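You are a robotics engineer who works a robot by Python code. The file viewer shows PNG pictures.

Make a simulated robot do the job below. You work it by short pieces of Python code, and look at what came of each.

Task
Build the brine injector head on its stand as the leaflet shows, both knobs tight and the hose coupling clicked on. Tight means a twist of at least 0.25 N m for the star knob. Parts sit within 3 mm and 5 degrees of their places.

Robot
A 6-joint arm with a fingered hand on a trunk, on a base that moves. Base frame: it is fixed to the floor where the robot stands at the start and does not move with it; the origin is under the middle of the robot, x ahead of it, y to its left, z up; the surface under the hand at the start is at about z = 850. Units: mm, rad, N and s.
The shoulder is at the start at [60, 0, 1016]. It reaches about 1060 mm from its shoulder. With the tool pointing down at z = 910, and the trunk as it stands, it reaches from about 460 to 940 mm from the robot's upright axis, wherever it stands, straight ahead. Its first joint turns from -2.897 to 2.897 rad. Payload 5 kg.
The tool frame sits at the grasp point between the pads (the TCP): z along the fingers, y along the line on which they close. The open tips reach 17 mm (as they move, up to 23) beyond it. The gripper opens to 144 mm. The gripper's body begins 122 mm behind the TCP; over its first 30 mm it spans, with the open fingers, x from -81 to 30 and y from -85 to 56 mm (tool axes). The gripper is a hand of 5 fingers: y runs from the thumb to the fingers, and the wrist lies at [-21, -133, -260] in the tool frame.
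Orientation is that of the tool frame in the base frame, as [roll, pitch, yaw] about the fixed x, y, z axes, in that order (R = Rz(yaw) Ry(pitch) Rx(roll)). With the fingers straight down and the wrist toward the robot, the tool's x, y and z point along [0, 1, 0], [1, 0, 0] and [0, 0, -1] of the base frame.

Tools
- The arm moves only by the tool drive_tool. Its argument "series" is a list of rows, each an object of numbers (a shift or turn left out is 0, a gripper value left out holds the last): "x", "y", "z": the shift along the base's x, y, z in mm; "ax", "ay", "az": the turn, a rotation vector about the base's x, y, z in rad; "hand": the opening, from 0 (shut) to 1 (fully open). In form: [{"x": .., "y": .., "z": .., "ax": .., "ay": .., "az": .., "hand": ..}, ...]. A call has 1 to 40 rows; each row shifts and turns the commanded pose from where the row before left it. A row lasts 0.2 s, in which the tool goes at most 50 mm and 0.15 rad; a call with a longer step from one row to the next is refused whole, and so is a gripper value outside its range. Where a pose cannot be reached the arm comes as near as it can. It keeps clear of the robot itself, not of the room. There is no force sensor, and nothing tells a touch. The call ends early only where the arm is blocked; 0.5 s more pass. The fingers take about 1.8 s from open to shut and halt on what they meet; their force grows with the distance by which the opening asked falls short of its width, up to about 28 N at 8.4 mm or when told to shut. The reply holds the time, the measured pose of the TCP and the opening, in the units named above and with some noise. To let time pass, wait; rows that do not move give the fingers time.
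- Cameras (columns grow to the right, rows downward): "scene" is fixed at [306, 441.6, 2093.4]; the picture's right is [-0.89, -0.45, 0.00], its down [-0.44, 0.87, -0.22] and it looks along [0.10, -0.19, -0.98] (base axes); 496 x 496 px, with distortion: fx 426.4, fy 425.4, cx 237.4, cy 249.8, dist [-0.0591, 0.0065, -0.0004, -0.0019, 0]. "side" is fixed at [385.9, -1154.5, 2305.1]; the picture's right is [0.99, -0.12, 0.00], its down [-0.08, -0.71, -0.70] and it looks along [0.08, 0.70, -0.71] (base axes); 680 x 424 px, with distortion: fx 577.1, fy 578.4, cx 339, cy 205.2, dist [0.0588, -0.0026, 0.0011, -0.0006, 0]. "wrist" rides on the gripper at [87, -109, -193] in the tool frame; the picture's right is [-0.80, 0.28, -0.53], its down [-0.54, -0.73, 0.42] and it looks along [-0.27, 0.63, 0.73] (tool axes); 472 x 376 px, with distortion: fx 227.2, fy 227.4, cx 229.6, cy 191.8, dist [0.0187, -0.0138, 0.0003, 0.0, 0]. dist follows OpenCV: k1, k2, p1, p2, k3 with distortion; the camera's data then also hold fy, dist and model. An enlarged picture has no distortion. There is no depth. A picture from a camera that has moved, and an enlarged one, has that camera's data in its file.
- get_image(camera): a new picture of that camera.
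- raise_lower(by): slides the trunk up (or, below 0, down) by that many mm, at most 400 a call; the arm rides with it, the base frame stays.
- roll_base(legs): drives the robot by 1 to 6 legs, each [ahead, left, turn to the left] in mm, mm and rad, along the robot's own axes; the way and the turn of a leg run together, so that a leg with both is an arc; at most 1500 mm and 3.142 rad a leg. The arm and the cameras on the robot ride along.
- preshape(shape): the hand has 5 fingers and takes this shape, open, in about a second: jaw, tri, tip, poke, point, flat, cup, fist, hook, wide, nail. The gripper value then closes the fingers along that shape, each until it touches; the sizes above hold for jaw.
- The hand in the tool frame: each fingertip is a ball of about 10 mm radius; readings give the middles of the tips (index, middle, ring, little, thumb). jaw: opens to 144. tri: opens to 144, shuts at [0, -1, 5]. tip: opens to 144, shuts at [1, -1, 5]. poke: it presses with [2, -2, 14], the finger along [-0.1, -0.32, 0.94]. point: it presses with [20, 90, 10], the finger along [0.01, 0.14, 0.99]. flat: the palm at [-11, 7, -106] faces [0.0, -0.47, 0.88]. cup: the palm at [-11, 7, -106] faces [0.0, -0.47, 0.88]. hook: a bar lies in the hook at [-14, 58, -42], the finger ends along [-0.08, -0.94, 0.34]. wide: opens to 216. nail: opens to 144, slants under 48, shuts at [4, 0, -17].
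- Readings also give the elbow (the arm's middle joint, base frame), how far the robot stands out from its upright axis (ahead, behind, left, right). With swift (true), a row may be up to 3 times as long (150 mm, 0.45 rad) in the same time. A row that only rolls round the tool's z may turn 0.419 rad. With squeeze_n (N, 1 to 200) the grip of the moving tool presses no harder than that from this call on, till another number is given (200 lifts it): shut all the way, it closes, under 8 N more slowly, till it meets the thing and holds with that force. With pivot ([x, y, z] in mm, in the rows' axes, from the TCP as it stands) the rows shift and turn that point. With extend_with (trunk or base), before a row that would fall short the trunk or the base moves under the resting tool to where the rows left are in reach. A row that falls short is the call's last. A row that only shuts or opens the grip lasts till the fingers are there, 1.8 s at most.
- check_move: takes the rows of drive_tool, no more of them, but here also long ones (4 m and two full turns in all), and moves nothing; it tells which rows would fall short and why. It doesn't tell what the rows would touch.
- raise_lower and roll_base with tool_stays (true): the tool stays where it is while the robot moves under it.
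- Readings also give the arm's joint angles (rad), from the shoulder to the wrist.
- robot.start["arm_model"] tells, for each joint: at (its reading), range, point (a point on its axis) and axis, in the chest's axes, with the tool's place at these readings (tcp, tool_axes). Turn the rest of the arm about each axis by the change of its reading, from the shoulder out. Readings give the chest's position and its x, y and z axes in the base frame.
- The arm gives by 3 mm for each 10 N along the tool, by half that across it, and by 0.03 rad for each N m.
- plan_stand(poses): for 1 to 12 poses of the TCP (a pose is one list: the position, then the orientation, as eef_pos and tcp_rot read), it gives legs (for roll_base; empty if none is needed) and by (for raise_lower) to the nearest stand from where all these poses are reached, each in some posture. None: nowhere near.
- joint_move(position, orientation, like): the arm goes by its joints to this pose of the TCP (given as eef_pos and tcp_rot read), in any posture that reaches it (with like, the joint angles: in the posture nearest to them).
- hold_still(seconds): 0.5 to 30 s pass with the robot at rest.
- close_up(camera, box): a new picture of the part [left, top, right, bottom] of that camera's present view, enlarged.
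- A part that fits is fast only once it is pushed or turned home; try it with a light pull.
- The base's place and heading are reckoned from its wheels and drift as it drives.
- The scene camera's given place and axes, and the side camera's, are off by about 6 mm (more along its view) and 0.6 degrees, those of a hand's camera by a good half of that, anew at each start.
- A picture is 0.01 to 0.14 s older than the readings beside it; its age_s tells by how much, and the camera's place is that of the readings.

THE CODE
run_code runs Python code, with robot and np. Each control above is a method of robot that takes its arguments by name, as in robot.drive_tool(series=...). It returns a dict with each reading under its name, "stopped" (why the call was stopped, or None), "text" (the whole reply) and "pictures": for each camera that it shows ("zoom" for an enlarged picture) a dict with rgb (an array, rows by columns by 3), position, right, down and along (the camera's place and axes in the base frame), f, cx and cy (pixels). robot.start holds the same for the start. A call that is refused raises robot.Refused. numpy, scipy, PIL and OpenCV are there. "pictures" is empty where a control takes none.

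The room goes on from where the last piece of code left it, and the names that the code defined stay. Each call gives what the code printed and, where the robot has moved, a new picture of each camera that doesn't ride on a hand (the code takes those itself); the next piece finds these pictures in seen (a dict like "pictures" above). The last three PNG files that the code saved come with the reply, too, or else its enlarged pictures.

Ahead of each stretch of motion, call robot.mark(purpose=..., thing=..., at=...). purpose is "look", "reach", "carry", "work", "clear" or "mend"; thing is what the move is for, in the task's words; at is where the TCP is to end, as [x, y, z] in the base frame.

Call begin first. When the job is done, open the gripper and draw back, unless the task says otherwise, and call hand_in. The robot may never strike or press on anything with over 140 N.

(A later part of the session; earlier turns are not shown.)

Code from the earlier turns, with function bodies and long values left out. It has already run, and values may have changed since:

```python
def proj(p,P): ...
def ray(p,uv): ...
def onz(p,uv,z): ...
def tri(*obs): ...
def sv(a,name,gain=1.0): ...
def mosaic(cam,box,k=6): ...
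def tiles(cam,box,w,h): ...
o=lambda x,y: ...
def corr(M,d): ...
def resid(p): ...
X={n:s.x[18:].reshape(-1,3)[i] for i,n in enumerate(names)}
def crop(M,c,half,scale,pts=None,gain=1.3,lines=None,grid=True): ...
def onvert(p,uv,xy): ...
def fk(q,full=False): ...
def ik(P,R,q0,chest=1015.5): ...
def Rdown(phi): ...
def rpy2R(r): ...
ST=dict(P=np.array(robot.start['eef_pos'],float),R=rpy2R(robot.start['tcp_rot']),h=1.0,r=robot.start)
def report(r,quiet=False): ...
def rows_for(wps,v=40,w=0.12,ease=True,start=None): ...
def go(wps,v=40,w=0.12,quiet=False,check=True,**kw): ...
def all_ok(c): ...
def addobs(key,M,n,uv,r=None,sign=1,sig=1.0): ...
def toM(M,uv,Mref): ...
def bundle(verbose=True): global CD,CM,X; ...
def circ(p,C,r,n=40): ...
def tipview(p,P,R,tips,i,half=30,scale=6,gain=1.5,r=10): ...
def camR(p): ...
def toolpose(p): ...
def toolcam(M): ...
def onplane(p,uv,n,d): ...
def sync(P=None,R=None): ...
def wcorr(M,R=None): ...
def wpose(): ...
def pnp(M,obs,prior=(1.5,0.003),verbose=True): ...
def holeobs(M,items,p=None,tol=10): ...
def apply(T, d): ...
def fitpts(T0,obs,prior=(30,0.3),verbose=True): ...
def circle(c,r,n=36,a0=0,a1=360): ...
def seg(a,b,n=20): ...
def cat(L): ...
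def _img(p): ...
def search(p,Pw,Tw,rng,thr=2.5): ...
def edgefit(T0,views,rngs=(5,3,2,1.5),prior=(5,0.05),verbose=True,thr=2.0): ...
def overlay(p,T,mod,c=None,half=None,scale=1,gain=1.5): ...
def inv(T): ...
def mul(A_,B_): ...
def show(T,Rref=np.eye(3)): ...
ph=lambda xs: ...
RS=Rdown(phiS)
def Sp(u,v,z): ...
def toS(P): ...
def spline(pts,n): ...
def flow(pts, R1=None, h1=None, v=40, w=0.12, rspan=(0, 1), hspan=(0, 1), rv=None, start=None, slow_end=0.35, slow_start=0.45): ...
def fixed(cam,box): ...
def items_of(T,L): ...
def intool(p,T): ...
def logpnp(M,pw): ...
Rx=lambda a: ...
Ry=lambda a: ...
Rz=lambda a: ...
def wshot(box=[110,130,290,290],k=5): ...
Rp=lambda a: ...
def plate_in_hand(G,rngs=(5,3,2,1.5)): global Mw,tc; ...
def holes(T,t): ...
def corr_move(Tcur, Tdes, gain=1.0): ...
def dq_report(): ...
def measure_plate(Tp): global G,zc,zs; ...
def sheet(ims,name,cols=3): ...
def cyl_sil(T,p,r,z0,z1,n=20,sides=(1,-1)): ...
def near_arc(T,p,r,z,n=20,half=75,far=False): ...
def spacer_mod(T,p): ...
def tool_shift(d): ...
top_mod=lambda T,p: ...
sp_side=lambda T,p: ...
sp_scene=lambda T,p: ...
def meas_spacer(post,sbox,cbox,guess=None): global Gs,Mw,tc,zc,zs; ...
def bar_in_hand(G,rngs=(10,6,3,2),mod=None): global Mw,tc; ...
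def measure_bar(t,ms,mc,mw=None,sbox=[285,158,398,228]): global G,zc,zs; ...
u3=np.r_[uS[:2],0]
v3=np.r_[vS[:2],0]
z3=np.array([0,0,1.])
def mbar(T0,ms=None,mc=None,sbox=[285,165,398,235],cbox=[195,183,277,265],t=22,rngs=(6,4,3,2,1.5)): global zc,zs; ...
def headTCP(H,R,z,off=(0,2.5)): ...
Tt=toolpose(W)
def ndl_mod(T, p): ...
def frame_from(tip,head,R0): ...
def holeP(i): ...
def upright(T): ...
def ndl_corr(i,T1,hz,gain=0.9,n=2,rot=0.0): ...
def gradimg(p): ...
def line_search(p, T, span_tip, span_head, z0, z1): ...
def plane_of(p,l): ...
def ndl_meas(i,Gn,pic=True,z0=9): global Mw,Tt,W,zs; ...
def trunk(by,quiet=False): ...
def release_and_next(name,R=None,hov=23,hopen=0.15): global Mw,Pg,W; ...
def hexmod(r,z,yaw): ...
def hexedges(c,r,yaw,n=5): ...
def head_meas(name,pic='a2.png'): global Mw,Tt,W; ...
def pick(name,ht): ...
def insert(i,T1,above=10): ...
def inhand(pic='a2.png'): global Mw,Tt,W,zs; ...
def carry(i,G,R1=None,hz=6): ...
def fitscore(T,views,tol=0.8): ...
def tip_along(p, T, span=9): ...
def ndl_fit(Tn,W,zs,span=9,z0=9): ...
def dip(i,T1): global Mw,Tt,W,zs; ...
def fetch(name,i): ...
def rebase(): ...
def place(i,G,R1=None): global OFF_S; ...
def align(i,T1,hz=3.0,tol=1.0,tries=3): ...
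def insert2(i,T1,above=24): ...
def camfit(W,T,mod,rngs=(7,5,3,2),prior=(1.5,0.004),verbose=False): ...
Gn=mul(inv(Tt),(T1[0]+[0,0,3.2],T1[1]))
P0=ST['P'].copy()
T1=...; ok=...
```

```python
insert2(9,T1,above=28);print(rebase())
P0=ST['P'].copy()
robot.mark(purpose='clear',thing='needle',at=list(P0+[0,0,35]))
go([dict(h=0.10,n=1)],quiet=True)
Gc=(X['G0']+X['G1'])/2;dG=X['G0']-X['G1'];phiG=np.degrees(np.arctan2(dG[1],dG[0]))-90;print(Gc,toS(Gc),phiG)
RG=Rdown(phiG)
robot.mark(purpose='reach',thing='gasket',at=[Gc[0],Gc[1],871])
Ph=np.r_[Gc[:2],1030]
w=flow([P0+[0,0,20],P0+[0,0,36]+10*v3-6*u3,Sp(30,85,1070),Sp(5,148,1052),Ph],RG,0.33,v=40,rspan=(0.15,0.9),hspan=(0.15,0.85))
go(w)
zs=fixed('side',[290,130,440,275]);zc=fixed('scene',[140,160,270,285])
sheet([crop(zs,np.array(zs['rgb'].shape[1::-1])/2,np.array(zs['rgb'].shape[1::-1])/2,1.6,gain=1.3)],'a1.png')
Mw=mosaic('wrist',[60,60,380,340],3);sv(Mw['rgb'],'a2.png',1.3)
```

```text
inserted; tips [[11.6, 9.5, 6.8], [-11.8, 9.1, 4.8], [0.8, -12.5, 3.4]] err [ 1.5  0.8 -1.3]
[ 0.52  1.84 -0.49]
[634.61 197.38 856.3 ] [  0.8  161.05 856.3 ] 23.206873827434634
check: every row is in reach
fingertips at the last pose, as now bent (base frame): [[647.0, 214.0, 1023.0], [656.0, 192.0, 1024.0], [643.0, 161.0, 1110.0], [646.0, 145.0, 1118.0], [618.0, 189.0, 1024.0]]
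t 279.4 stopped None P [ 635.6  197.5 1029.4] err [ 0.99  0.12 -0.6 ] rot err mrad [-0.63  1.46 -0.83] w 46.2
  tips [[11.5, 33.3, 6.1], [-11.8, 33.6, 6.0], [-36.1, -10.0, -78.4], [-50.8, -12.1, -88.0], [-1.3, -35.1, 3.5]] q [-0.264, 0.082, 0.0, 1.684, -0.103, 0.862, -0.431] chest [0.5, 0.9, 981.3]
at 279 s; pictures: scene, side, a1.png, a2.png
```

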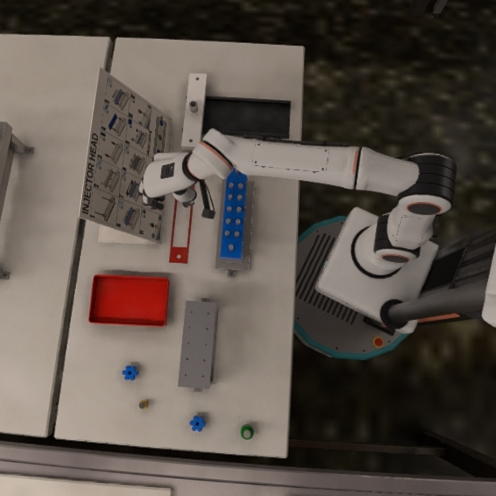

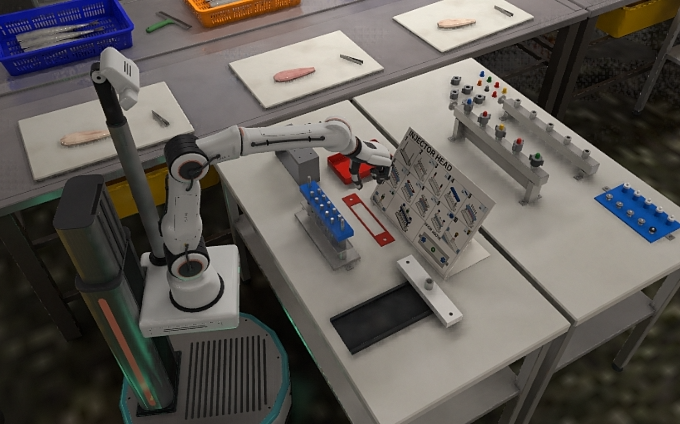

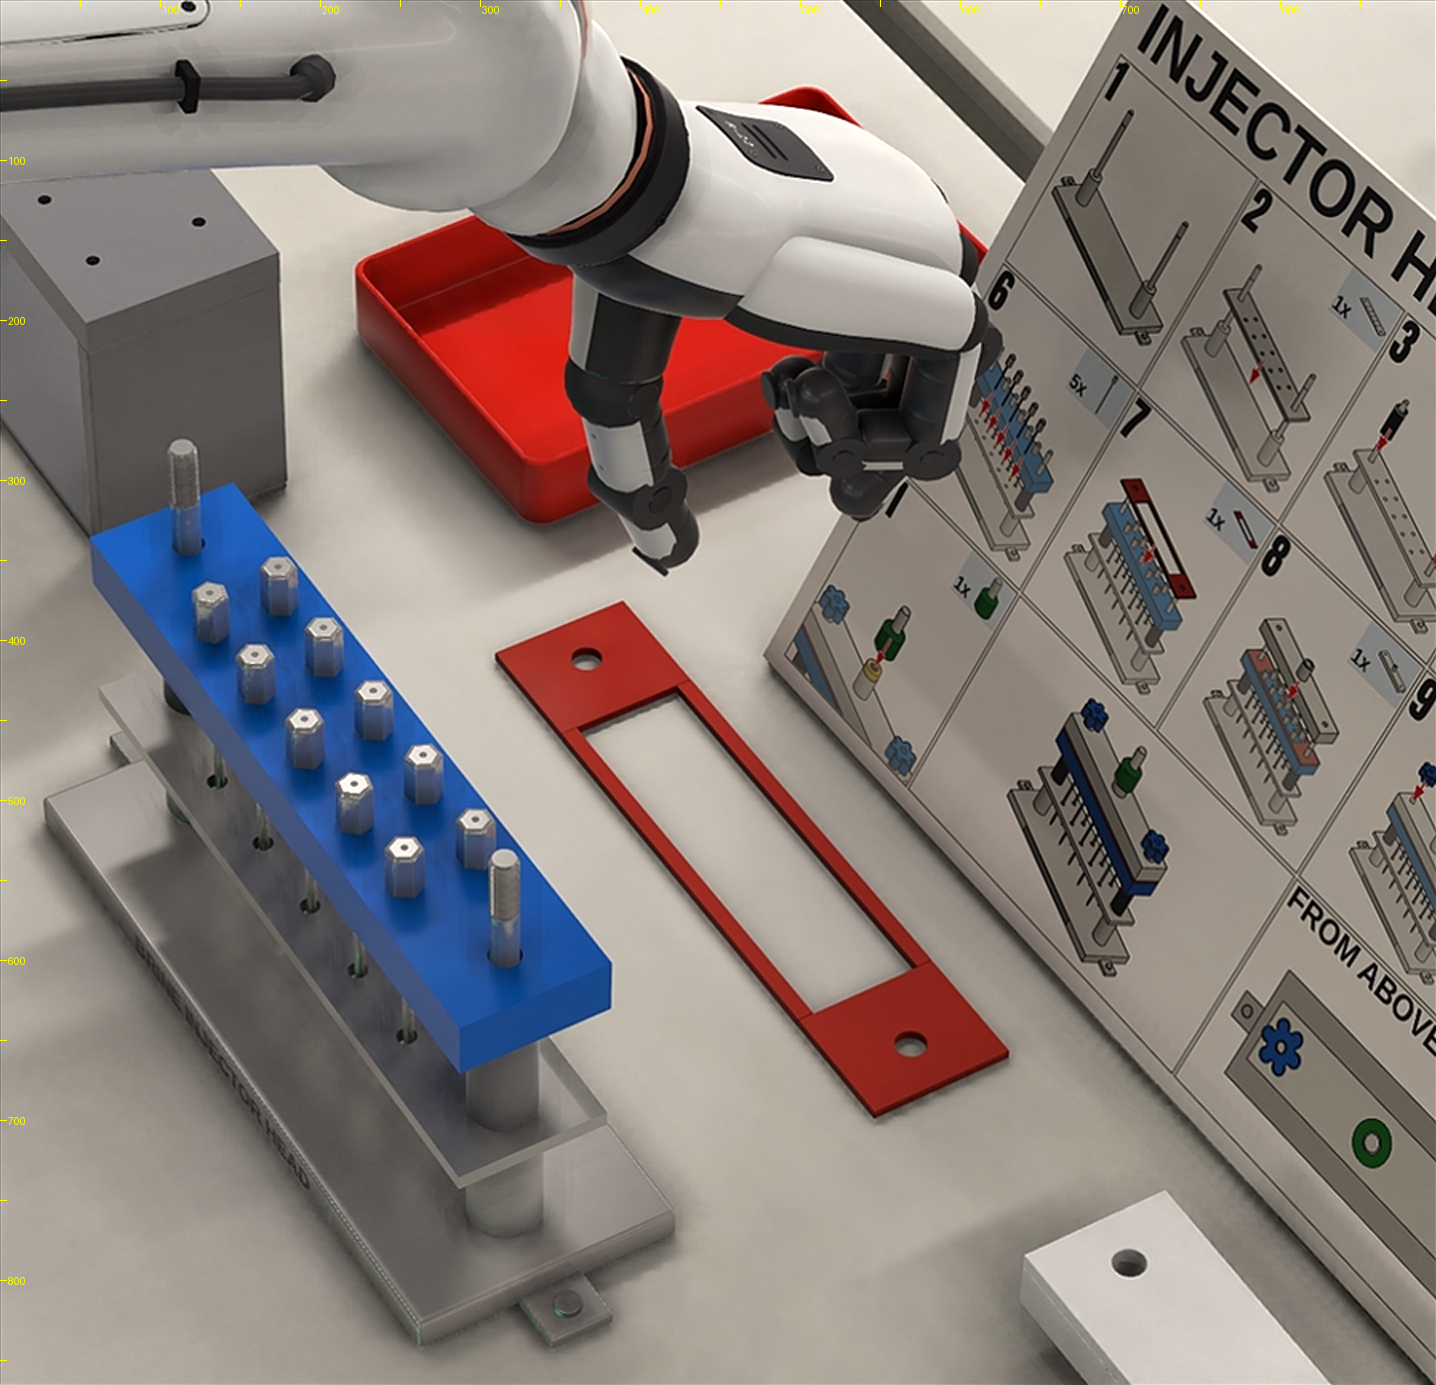

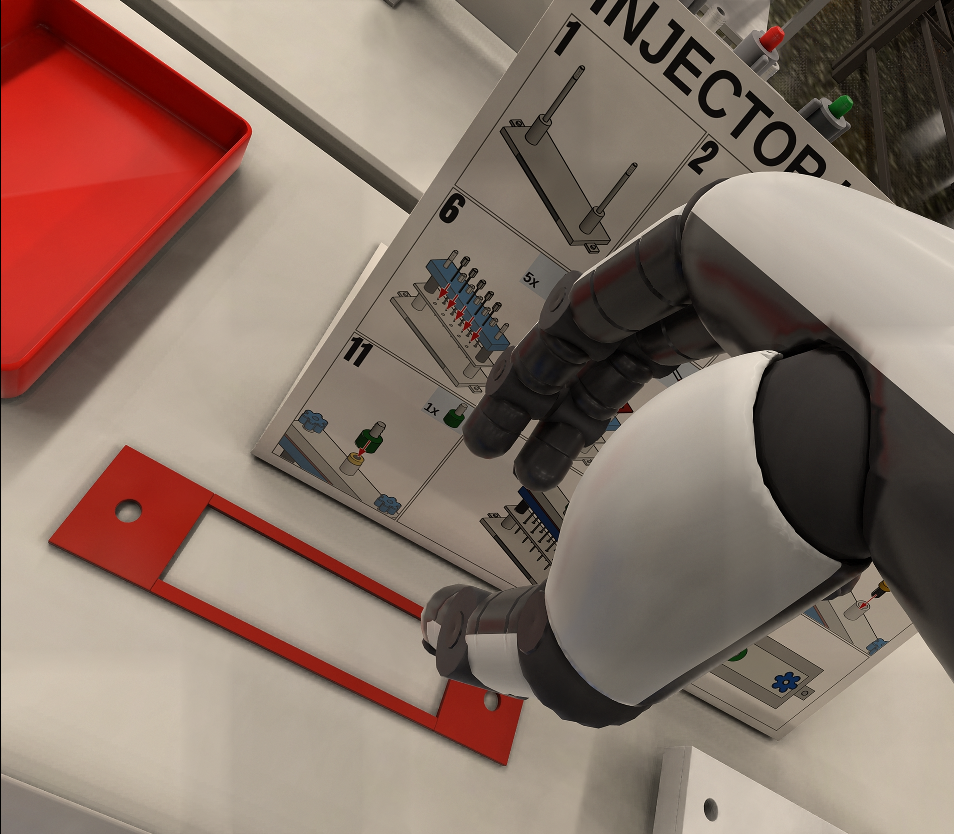

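```python
for i in range(10):
    T=edgefit((holeP(i)+[0,0,18],RS),[(zs,circle((0,0,0),1.3,16))],rngs=(2,1.5),prior=[1e-3,1e-3,2,1e-5,1e-5,1e-5],thr=1.0,verbose=False);print(round(T[0][2]-holeP(i)[2],1),end=' ')
W=wcorr(Mw)
# leaflet: crossings of the frame lines seen in both views
for a,b in [((1121/1.6,56/1.6),(571,15)),((1259/1.6,177/1.6),(706,134)),((1003/1.6,265/1.6),(455,187)),((908/1.6,786/1.6),(397,519))]:
    Pq,e=tri((zs,a),(W,b));print(toS(Pq).round(1),round(e[0],2))
def rect(a,b,n=30,m=8,z=0): return [seg((-a,b,z),(a,b,z),n),seg((-a,-b,z),(a,-b,z),n),seg((a,-b,z),(a,b,z),m),seg((-a,-b,z),(-a,b,z),m)]
TG0=(Gc,RG)
for nm,pts in dict(win=[(579,731),(679,686),(930,962),(811,1015)],out=[(496,654),(623,601),(1008,1052),(875,1112)]).items():
    print(nm,[(RG.T@(onz(zs,np.array(p)/1.6,856.3)-Gc)).round(1)[:2].tolist() for p in pts])
print([ (RG.T@(onz(zs,np.array(p)/1.6,856.3)-Gc)).round(1)[:2].tolist() for p in [(571,659),(602,659),(894,1045),(927,1045)]])
sheet([crop(zs,(910/1.6,1040/1.6),70,6),crop(zs,(590/1.6,665/1.6),70,6)],'a1.png')
```

```text
17.7 17.4 17.7 18.1 18.0 18.1 17.1 17.4 18.1 18.2 [  73.6  352.9 1090. ] 0.21
[  -5.8  355.4 1090.5] 0.51
[  71.6  308.2 1015. ] 0.53
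[-10.4 224.4 864. ] 0.11
win [[78.7, -21.3], [80.1, 22.5], [-81.8, 27.1], [-81.7, -22.5]]
out [[128.8, -27.5], [129.3, 27.9], [-130.6, 27.3], [-130.4, -27.4]]
[[112.5, -4.7], [106.7, 5.2], [-108.0, -5.1], [-113.8, 4.8]]
at 279 s; pictures: a1.png
```

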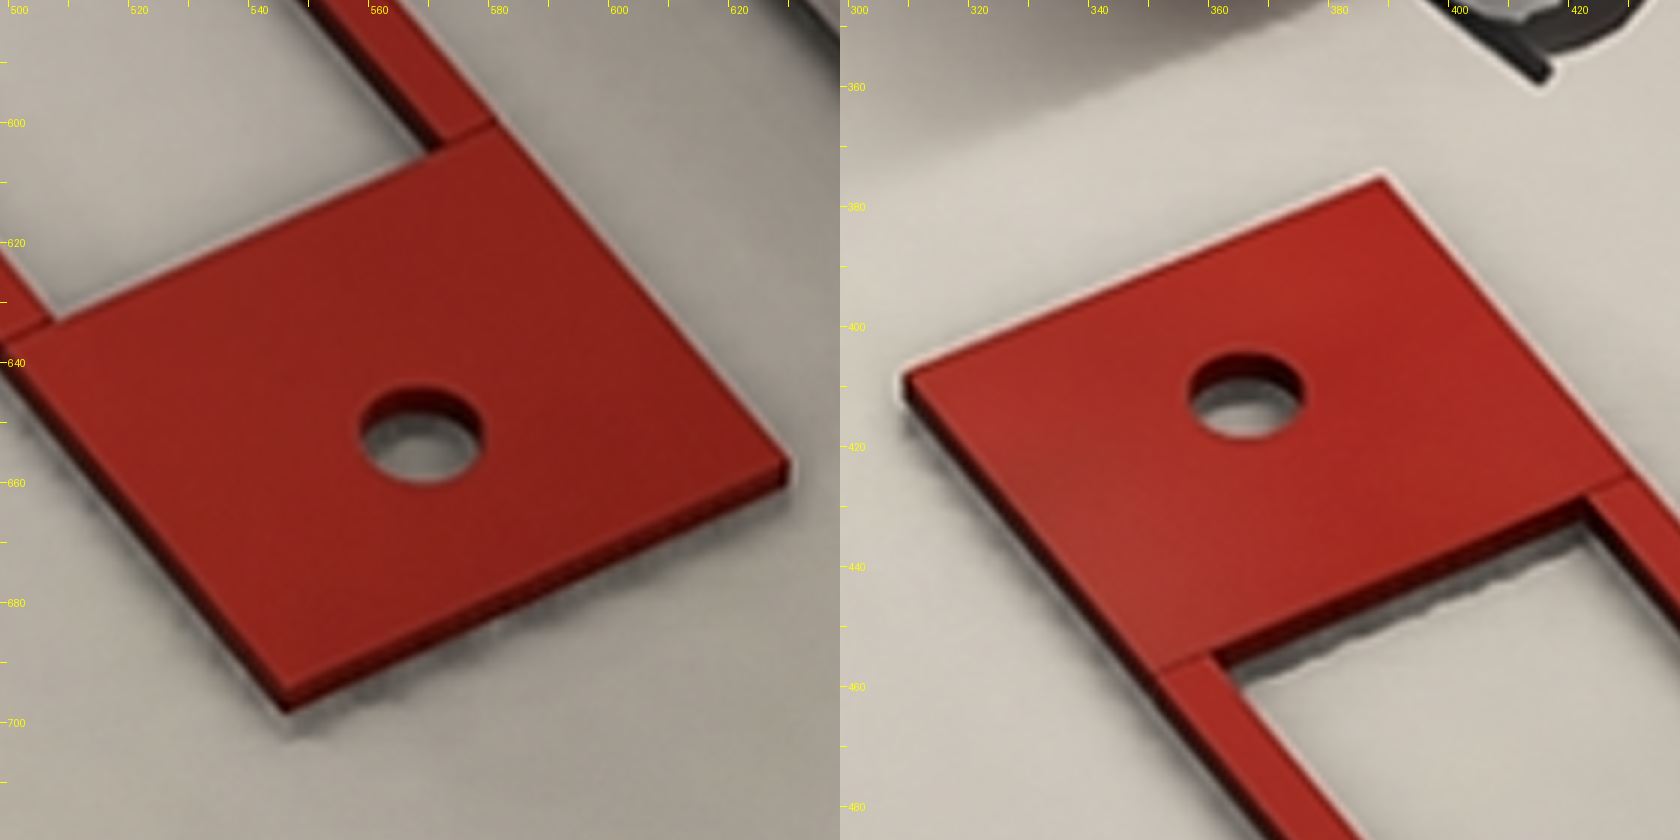

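```python
gk_all=cat(rect(130,28,50,12)+rect(80.5,21.7,30,8)+[circle((110,0,0),5.65,24),circle((-110,0,0),5.65,24)])
gk_s=cat([seg((-130,28,0),(130,28,0),50),seg((130,-28,0),(130,28,0),14),seg((-80.5,-21.7,0),(80.5,-21.7,0),30),seg((-80.5,-21.7,0),(-80.5,21.7,0),10),circle((110,0,0),5.65,24),circle((-110,0,0),5.65,24)])
gk_c=cat([seg((10,28,0),(130,28,0),30),seg((10,-28,0),(130,-28,0),30),seg((80.5,-21.7,0),(80.5,21.7,0),10),circle((110,0,0),5.65,24)])
TG=edgefit((Gc,RG),[(zs,gk_s),(zc,gk_c)],rngs=(4,3,2,1.5),prior=[3,3,0.3,1e-4,1e-4,.05],thr=1.5);print(show(TG,RG),toS(TG[0]))
RG=TG[1].copy();RG=Rdown(np.degrees(np.arctan2(RG[1,1],RG[0,1])))
Pg=np.r_[TG[0][:2],869]+RG@np.array([0,0.5,0])
go([dict(P=Pg+[0,0,14]-np.array([0.5,0.3,0]),R=RG,h=0.32)],v=40)
Mw=wshot([110,150,290,320],5);W=wcorr(Mw);Tt=toolpose(W)
gk_w=cat([seg((25,28,0),(130,28,0),30),seg((15,-28,0),(130,-28,0),30),seg((80.5,-21.7,0),(80.5,21.7,0),10),seg((20,-21.7,0),(80,-21.7,0),16),circle((110,0,0),5.65,24)])
W=camfit(W,TG,gk_w,verbose=True);Tt=toolpose(W);print(Tt[0]-ST['P'],show(mul(inv(Tt),TG)))
zs=fixed('side',[335,190,400,245])
sheet([overlay(W,TG,gk_w,c=(450,425),half=(450,425),scale=1),crop(zs,np.array(zs['rgb'].shape[1::-1])/2,np.array(zs['rgb'].shape[1::-1])/2,2.4,gain=1.4)],'a1.png')
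```

```text
edgefit n [(152, 152), (92, 94)] med 0.24 d [-0.01 -0.94  1.    0.01  0.01  0.36] sd [0.04 0.08 0.1  0.1  0.1  0.46]
P [634.6  196.44 857.3 ] rot(deg) [ 0.    0.   -0.02] [ -0.06 160.68 857.3 ]
check: every row is in reach
fingertips at the last pose, as now bent (base frame): [[662.0, 220.0, 876.0], [672.0, 198.0, 876.0], [641.0, 159.0, 961.0], [645.0, 144.0, 970.0], [604.0, 181.0, 878.0]]
t 281.7 stopped None P [635.7 196.9 882.1] err [ 1.14  0.57 -0.9 ] rot err mrad [ 0.23 -0.54 -1.19] w 46.4
  tips [[11.5, 33.6, 5.4], [-12.2, 33.0, 5.6], [-36.1, -10.0, -78.4], [-50.8, -12.1, -88.0], [-0.3, -33.6, 3.7]] q [-0.265, 0.188, 0.0, 1.92, 0.096, 0.463, -0.428] chest [0.6, 0.9, 981.3]
camfit score 0.67 shift 10.2 mrad 37.1
Traceback (most recent call last):
  File "code132", line 11, in <module>
    W=camfit(W,TG,gk_w,verbose=True);Tt=toolpose(W);print(Tt[0]-ST['P'],show(mul(inv(Tt),TG)))
  File "code124", line 12, in camfit
    assert sh<5.5 and an<0.012,'camera fit implausible'
           ^^^^^^^^^^^^^^^^^^^
AssertionError: camera fit implausible
at 282 s; pictures: scene, side, 2111_zoom.png, 2112_zoom.png, 2113_zoom.png
```

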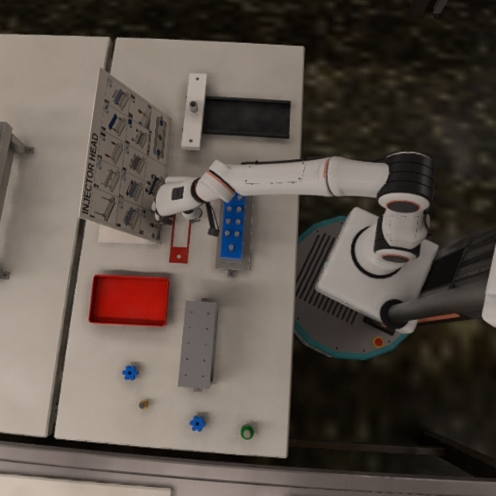

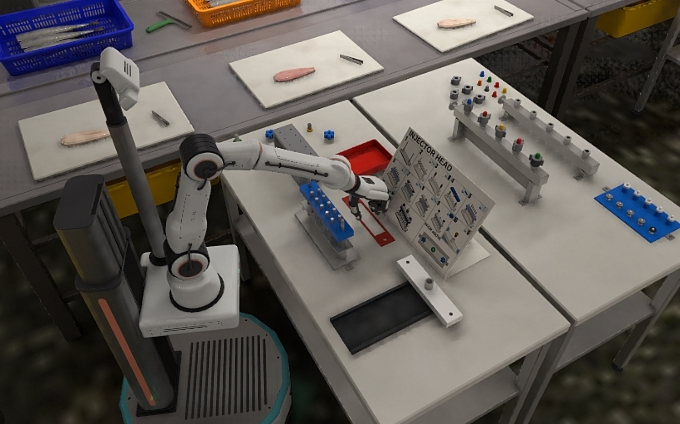

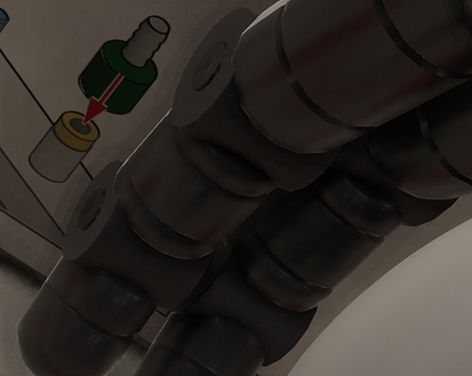

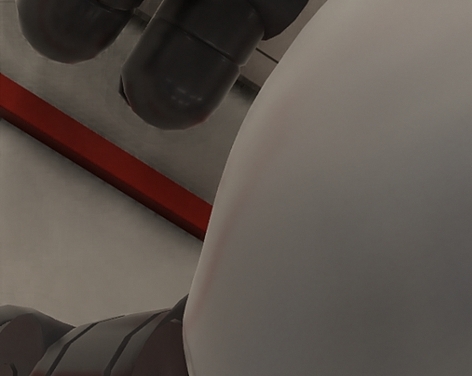

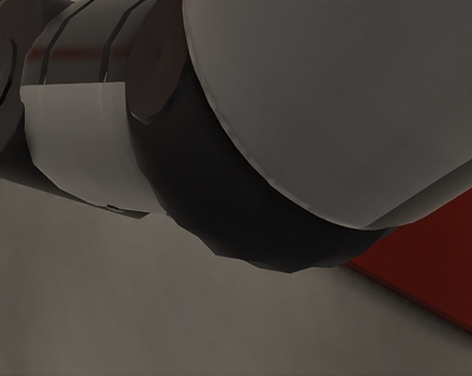

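```python
Mw=wshot([90,120,290,320],4);W=wcorr(Mw);Tt=toolpose(W);print(Tt[0]-ST['P'],show(mul(inv(Tt),TG)))
zs=fixed('side',[335,190,400,245])
sheet([overlay(W,TG,gk_all,c=(400,400),half=(400,400),scale=1.2,gain=1.8),crop(zs,np.array(zs['rgb'].shape[1::-1])/2,np.array(zs['rgb'].shape[1::-1])/2,2.4,gain=1.4,pts=proj(zs,TG[0]+gk_all[0]@TG[1].T))],'a1.png')
```

```text
[2.19 1.18 1.41] P [-0.05 -2.35 27.11] rot(deg) [-0.1   0.2  -0.02]
at 282 s; pictures: a1.png
```

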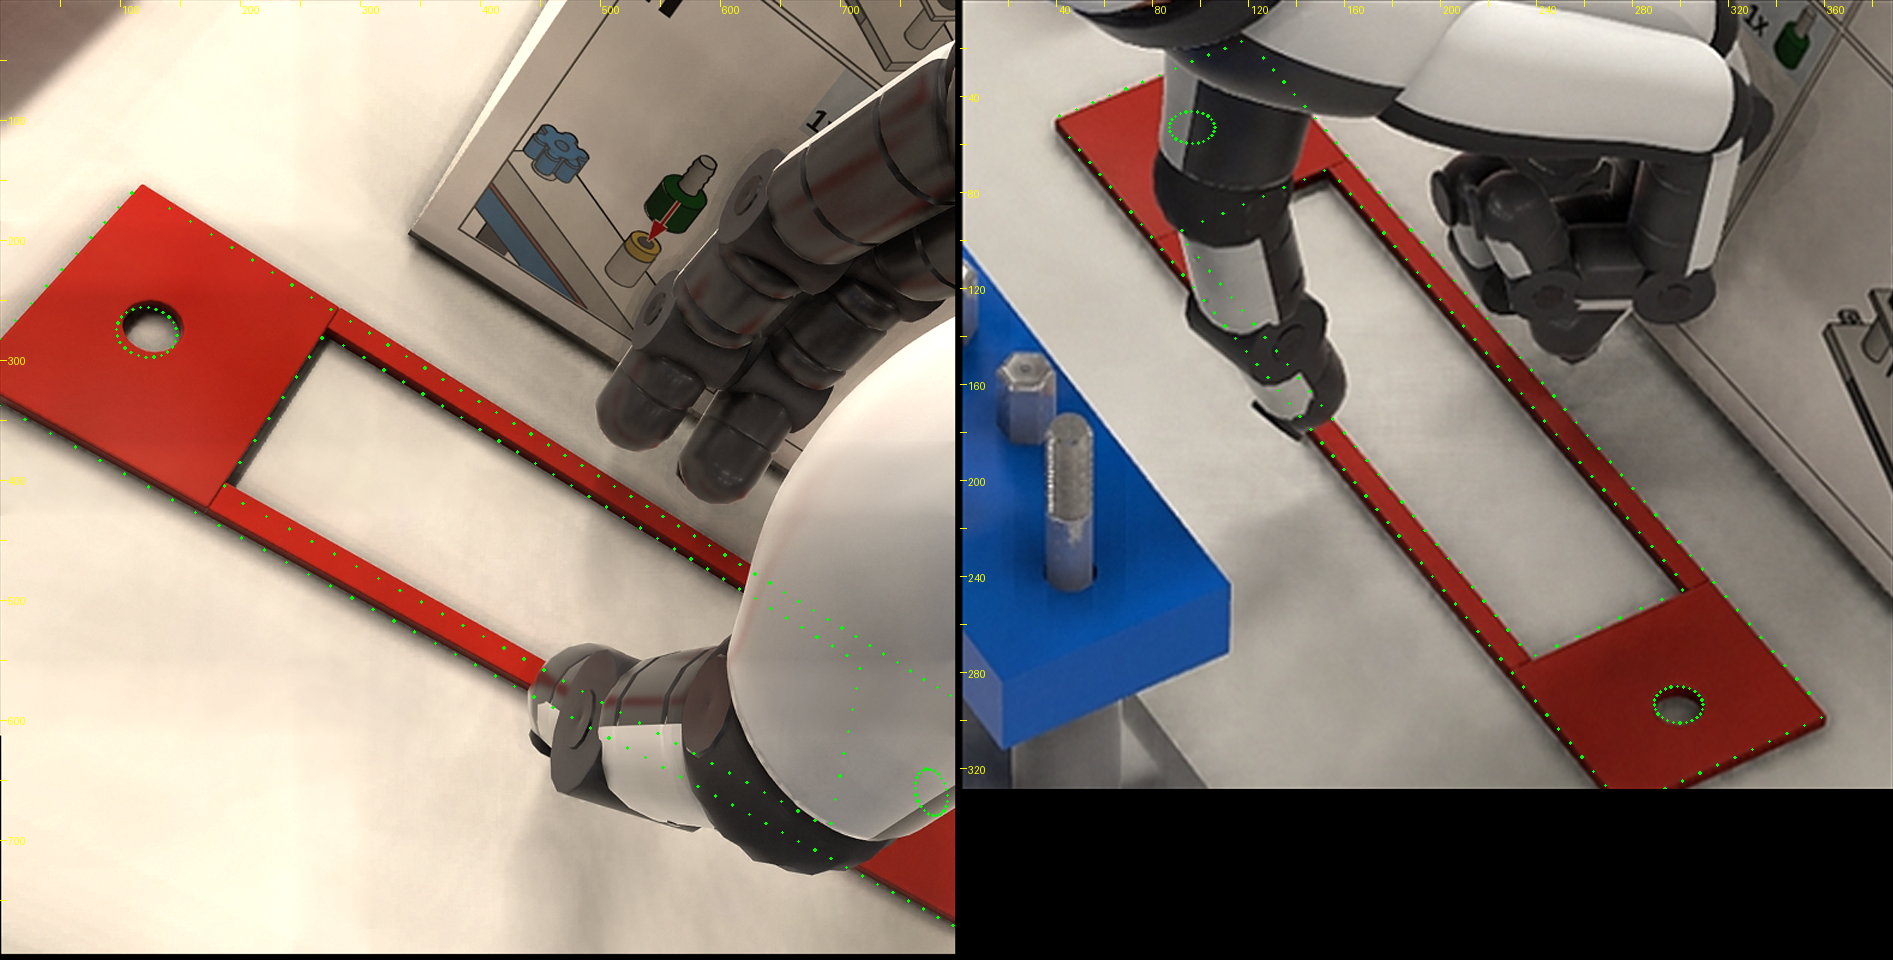

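```python
gk_w=cat([seg((-5,28,0),(130,28,0),40),seg((130,-10,0),(130,28,0),12),seg((15,-21.7,0),(80,-21.7,0),20),circle((110,0,0),5.65,24)])
W2=camfit(W,TG,gk_w,verbose=True);Tt=toolpose(W2);print(Tt[0]-ST['P'],show(mul(inv(Tt),TG)))
P0=ST['P'].copy()
P1=P0+RG@np.array([0,-0.8,14.3])
go([dict(P=P1+4*z3,n=1),dict(P=P1,n=2)])
Mw=wshot([150,170,280,290],6);W=wcorr(Mw)
zs=fixed('side',[342,203,392,238])
sheet([crop(W,np.array(W['rgb'].shape[1::-1])/2,np.array(W['rgb'].shape[1::-1])/2,1.1,gain=2),crop(zs,np.array(zs['rgb'].shape[1::-1])/2,np.array(zs['rgb'].shape[1::-1])/2,3.4,gain=1.6)],'a1.png')
```

```text
camfit score 0.89 shift 2.9 mrad 3.9
[0.04 0.34 1.91] P [-0.1  -0.14 27.61] rot(deg) [ 0.11  0.25 -0.1 ]
check: every row is in reach
fingertips at the last pose, as now bent (base frame): [[661.0, 219.0, 861.0], [670.0, 197.0, 861.0], [640.0, 159.0, 946.0], [644.0, 144.0, 955.0], [604.0, 182.0, 863.0]]
t 282.6 stopped None P [635.2 196.1 868.8] err [1.37 0.08 0.1 ] rot err mrad [-1.74 -3.56 -1.19] w 46.7
  tips [[11.5, 33.6, 5.4], [-12.2, 33.0, 5.6], [-36.1, -10.0, -78.4], [-50.8, -12.1, -88.0], [-0.3, -33.6, 3.7]] q [-0.264, 0.204, 0.0, 1.941, 0.134, 0.421, -0.445] chest [0.6, 0.9, 981.4]
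at 283 s; pictures: scene, side, a1.png
```

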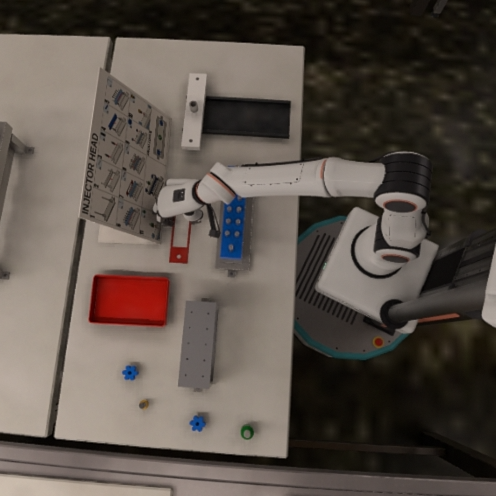

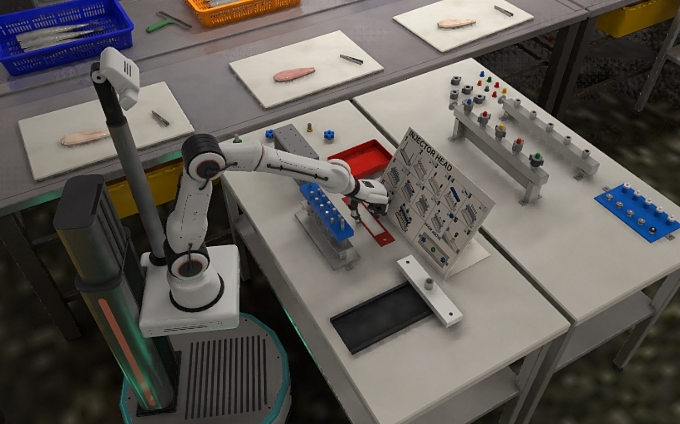

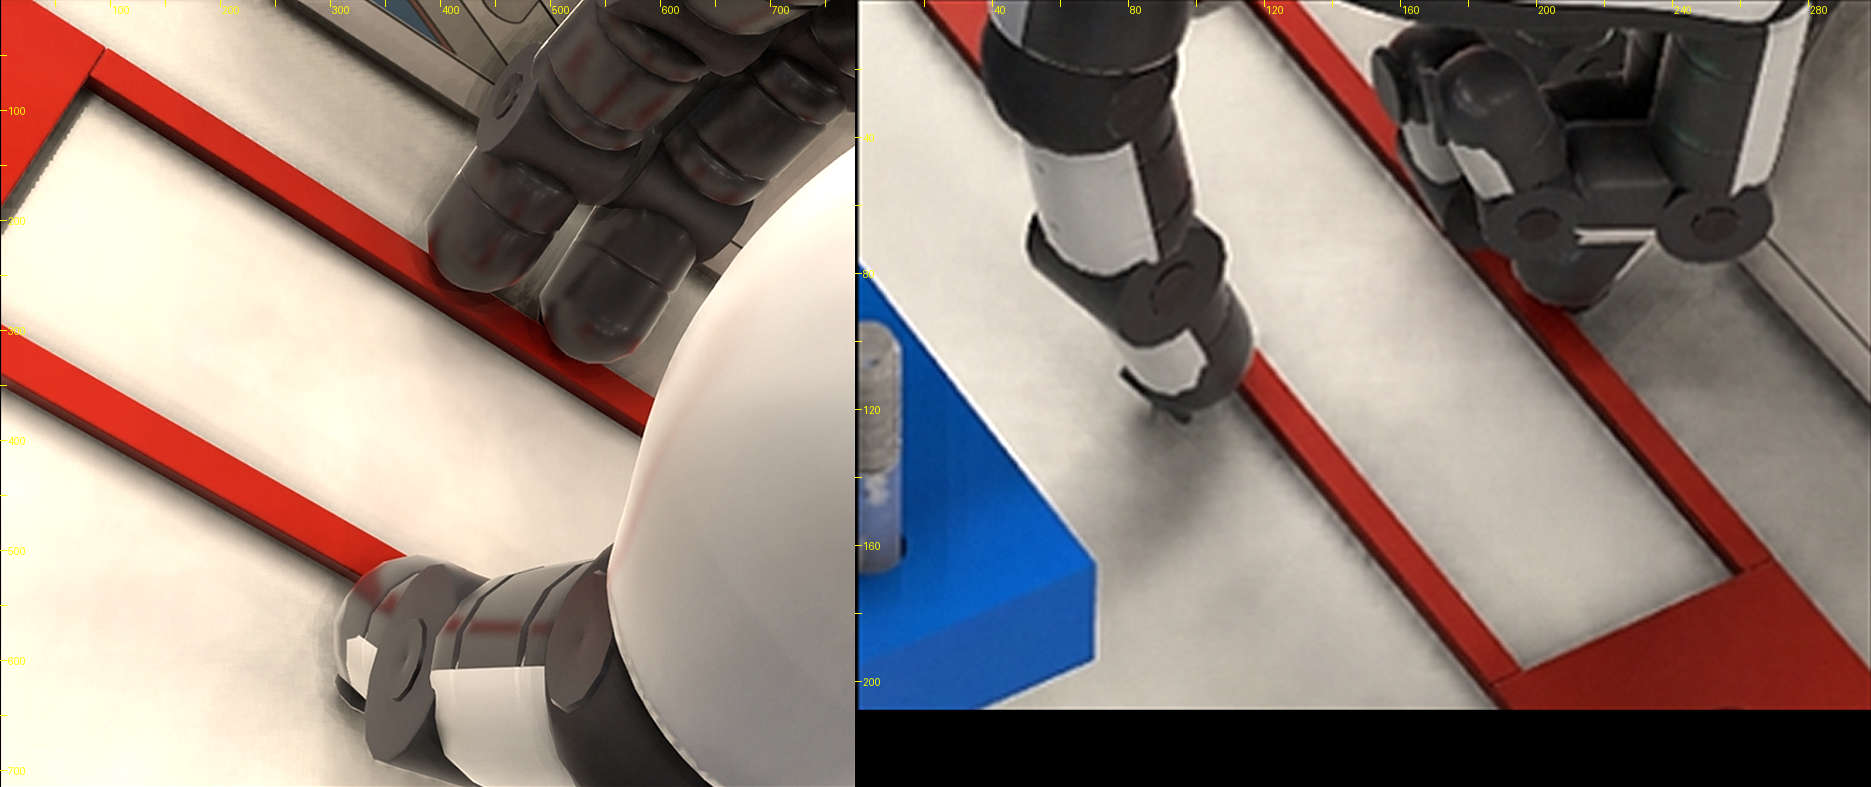

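```python
Tt=toolpose(W);print(Tt[0])
def onpl(p,uv,P0,n):
    o,d=ray(p,uv);return o+d*((P0-o)@n)/(d@n)
for nm,uv,xs in (('thumb nail',(97,124.3),(-0.3,-3,-5)),('middle nail',(211,92),(-12.2,-15,-17)),('thumb ball',(98.5,102),(-0.3,)),('mid ball',(209,73),(-12.2,))):
    for x in xs:
        Pq=onpl(zs,uv,TG[0]+x*RG[:,0],RG[:,0]);print(nm,x,(RG.T@(Pq-TG[0])).round(1),Pq[2].round(1))
sheet([crop(zs,(97,110),30,14,gain=1.8),crop(zs,(205,78),30,14,gain=2.2)],'a1.png')
```

```text
[634.19 196.22 868.59]
thumb nail -0.3 [ -0.3 -37.3   7.4] 849.9
thumb nail -3 [ -3. -39.   4.] 853.3
thumb nail -5 [ -5.  -40.2   1.4] 855.9
middle nail -12.2 [-12.2  32.5   6.9] 850.4
middle nail -15 [-15.   30.5   3.3] 854.0
middle nail -17 [-17.   29.1   0.7] 856.6
thumb ball -0.3 [ -0.3 -36.6 -10.9] 868.2
mid ball -12.2 [-12.2  30.3 -10.2] 867.5
at 283 s; pictures: a1.png
```

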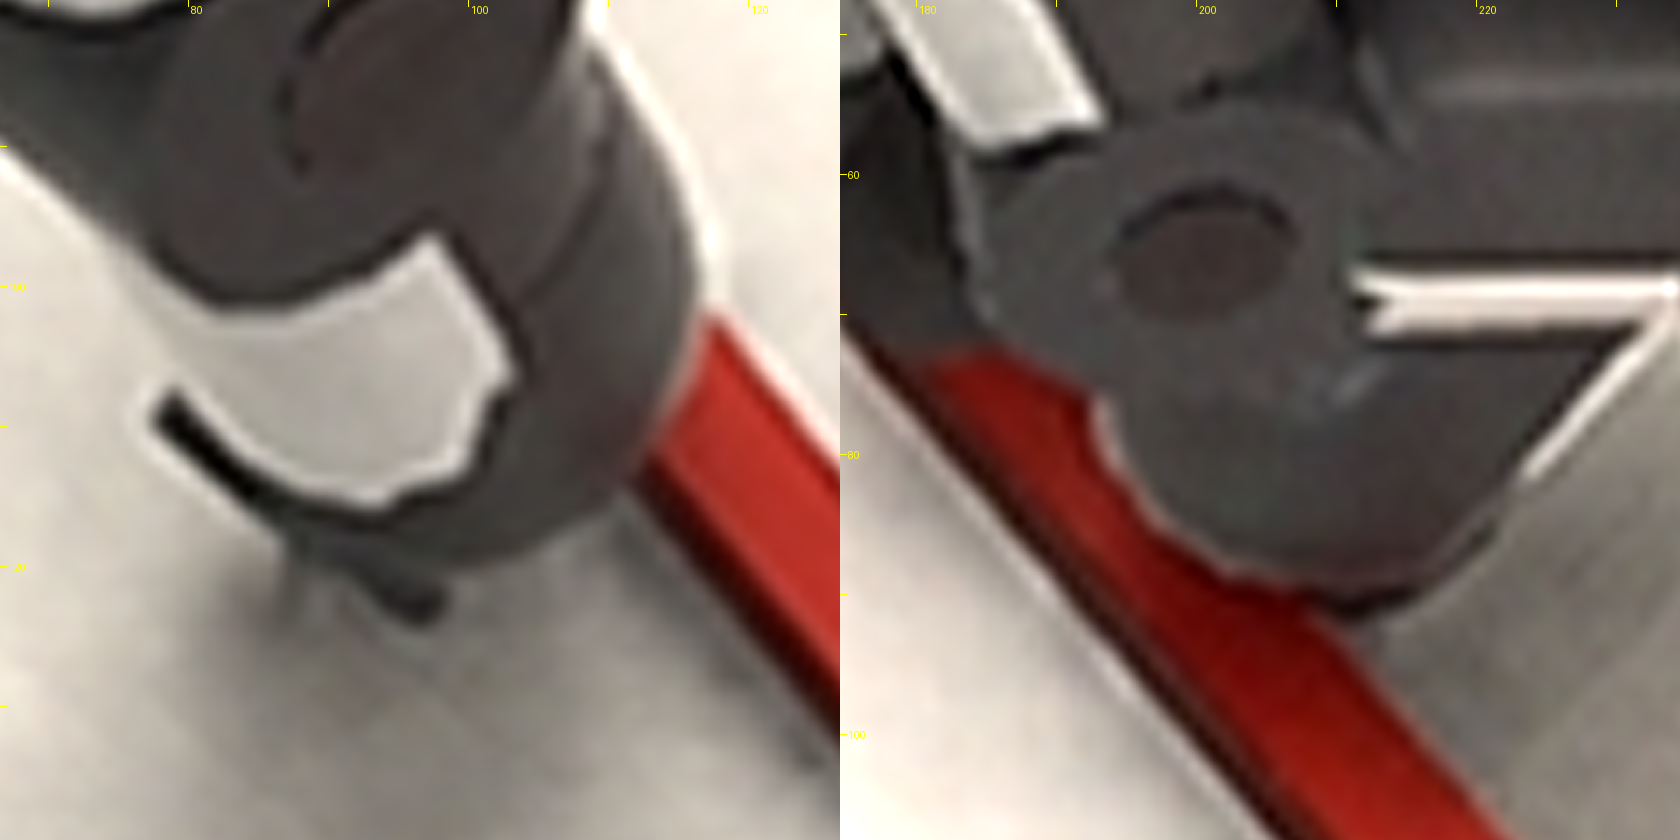

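```python
P1=ST['P']+RG@np.array([0,1.0,2.0])
go([dict(P=P1,n=2),dict(h=0.0,n=1)],squeeze_n=5)
def look_g():
    global W,zs,Mw
    Mw=wshot([150,170,280,290],6);W=wcorr(Mw)
    zs=fixed('side',[342,198,392,238])
    sheet([crop(W,np.array(W['rgb'].shape[1::-1])/2,np.array(W['rgb'].shape[1::-1])/2,1.1,gain=2),crop(zs,np.array(zs['rgb'].shape[1::-1])/2,np.array(zs['rgb'].shape[1::-1])/2,3.4,gain=1.6)],'a1.png')
look_g()
```

```text
check: every row is in reach
fingertips at the last pose, as now bent (base frame): [[662.0, 220.0, 859.0], [671.0, 198.0, 859.0], [641.0, 159.0, 944.0], [645.0, 144.0, 953.0], [605.0, 183.0, 861.0]]
t 284.0 stopped None P [637.4 196.3 868.5] err [ 2.65 -0.11  1.8 ] rot err mrad [ 2.98 -6.98 -5.19] w 33.8
  tips [[12.7, 27.3, 6.2], [-12.2, 33.0, 5.6], [-36.1, -10.0, -78.4], [-50.8, -12.1, -88.0], [-0.2, -28.7, 4.7]] q [-0.262, 0.206, 0.0, 1.939, 0.141, 0.414, -0.447] chest [0.5, 0.8, 981.4]
at 284 s; pictures: scene, side, a1.png
```

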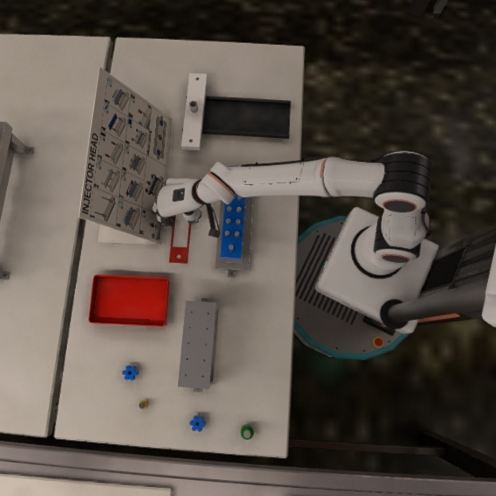

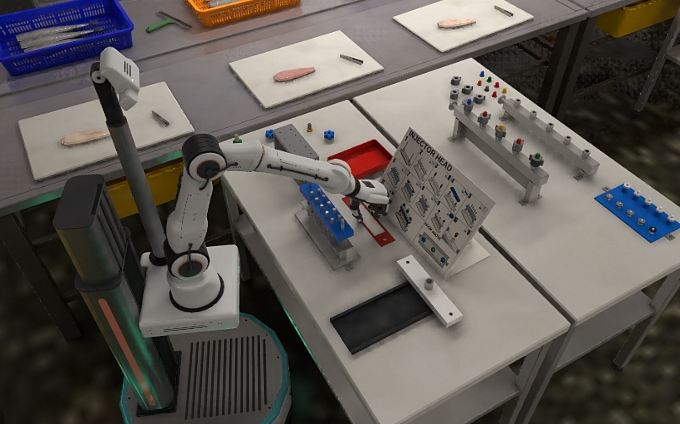

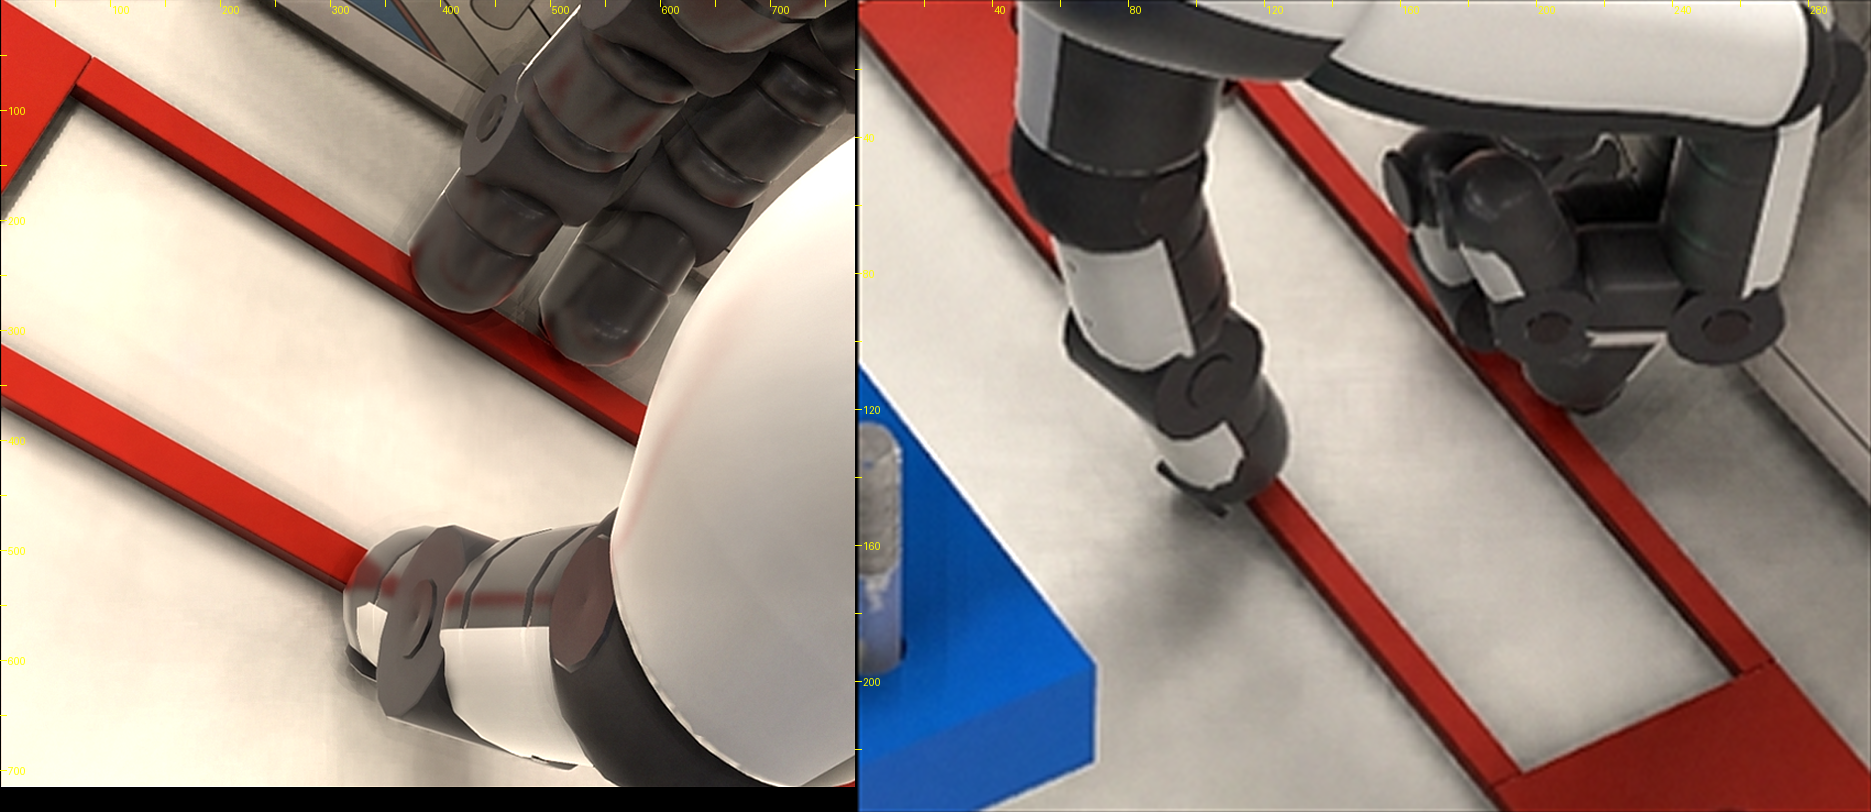

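```python
P1=ST['P']+1.2*z3
go([dict(P=P1,n=2),dict(n=4)],squeeze_n=10)
look_g()
```

```text
check: every row is in reach
fingertips at the last pose, as now bent (base frame): [[656.0, 218.0, 860.0], [671.0, 198.0, 861.0], [641.0, 159.0, 946.0], [645.0, 144.0, 955.0], [609.0, 185.0, 862.0]]
t 285.6 stopped None P [637.1 196.2 868.7] err [ 2.35 -0.21  0.8 ] rot err mrad [ 3.36 -7.91 -8.19] w 29.4
  tips [[12.7, 27.3, 6.2], [-12.3, 30.6, 4.8], [-34.1, -7.0, -92.5], [-51.4, -9.5, -98.7], [0.2, -25.9, 4.8]] q [-0.264, 0.206, 0.0, 1.939, 0.133, 0.414, -0.435] chest [0.5, 0.9, 981.3]
at 286 s; pictures: scene, side, a1.png
```

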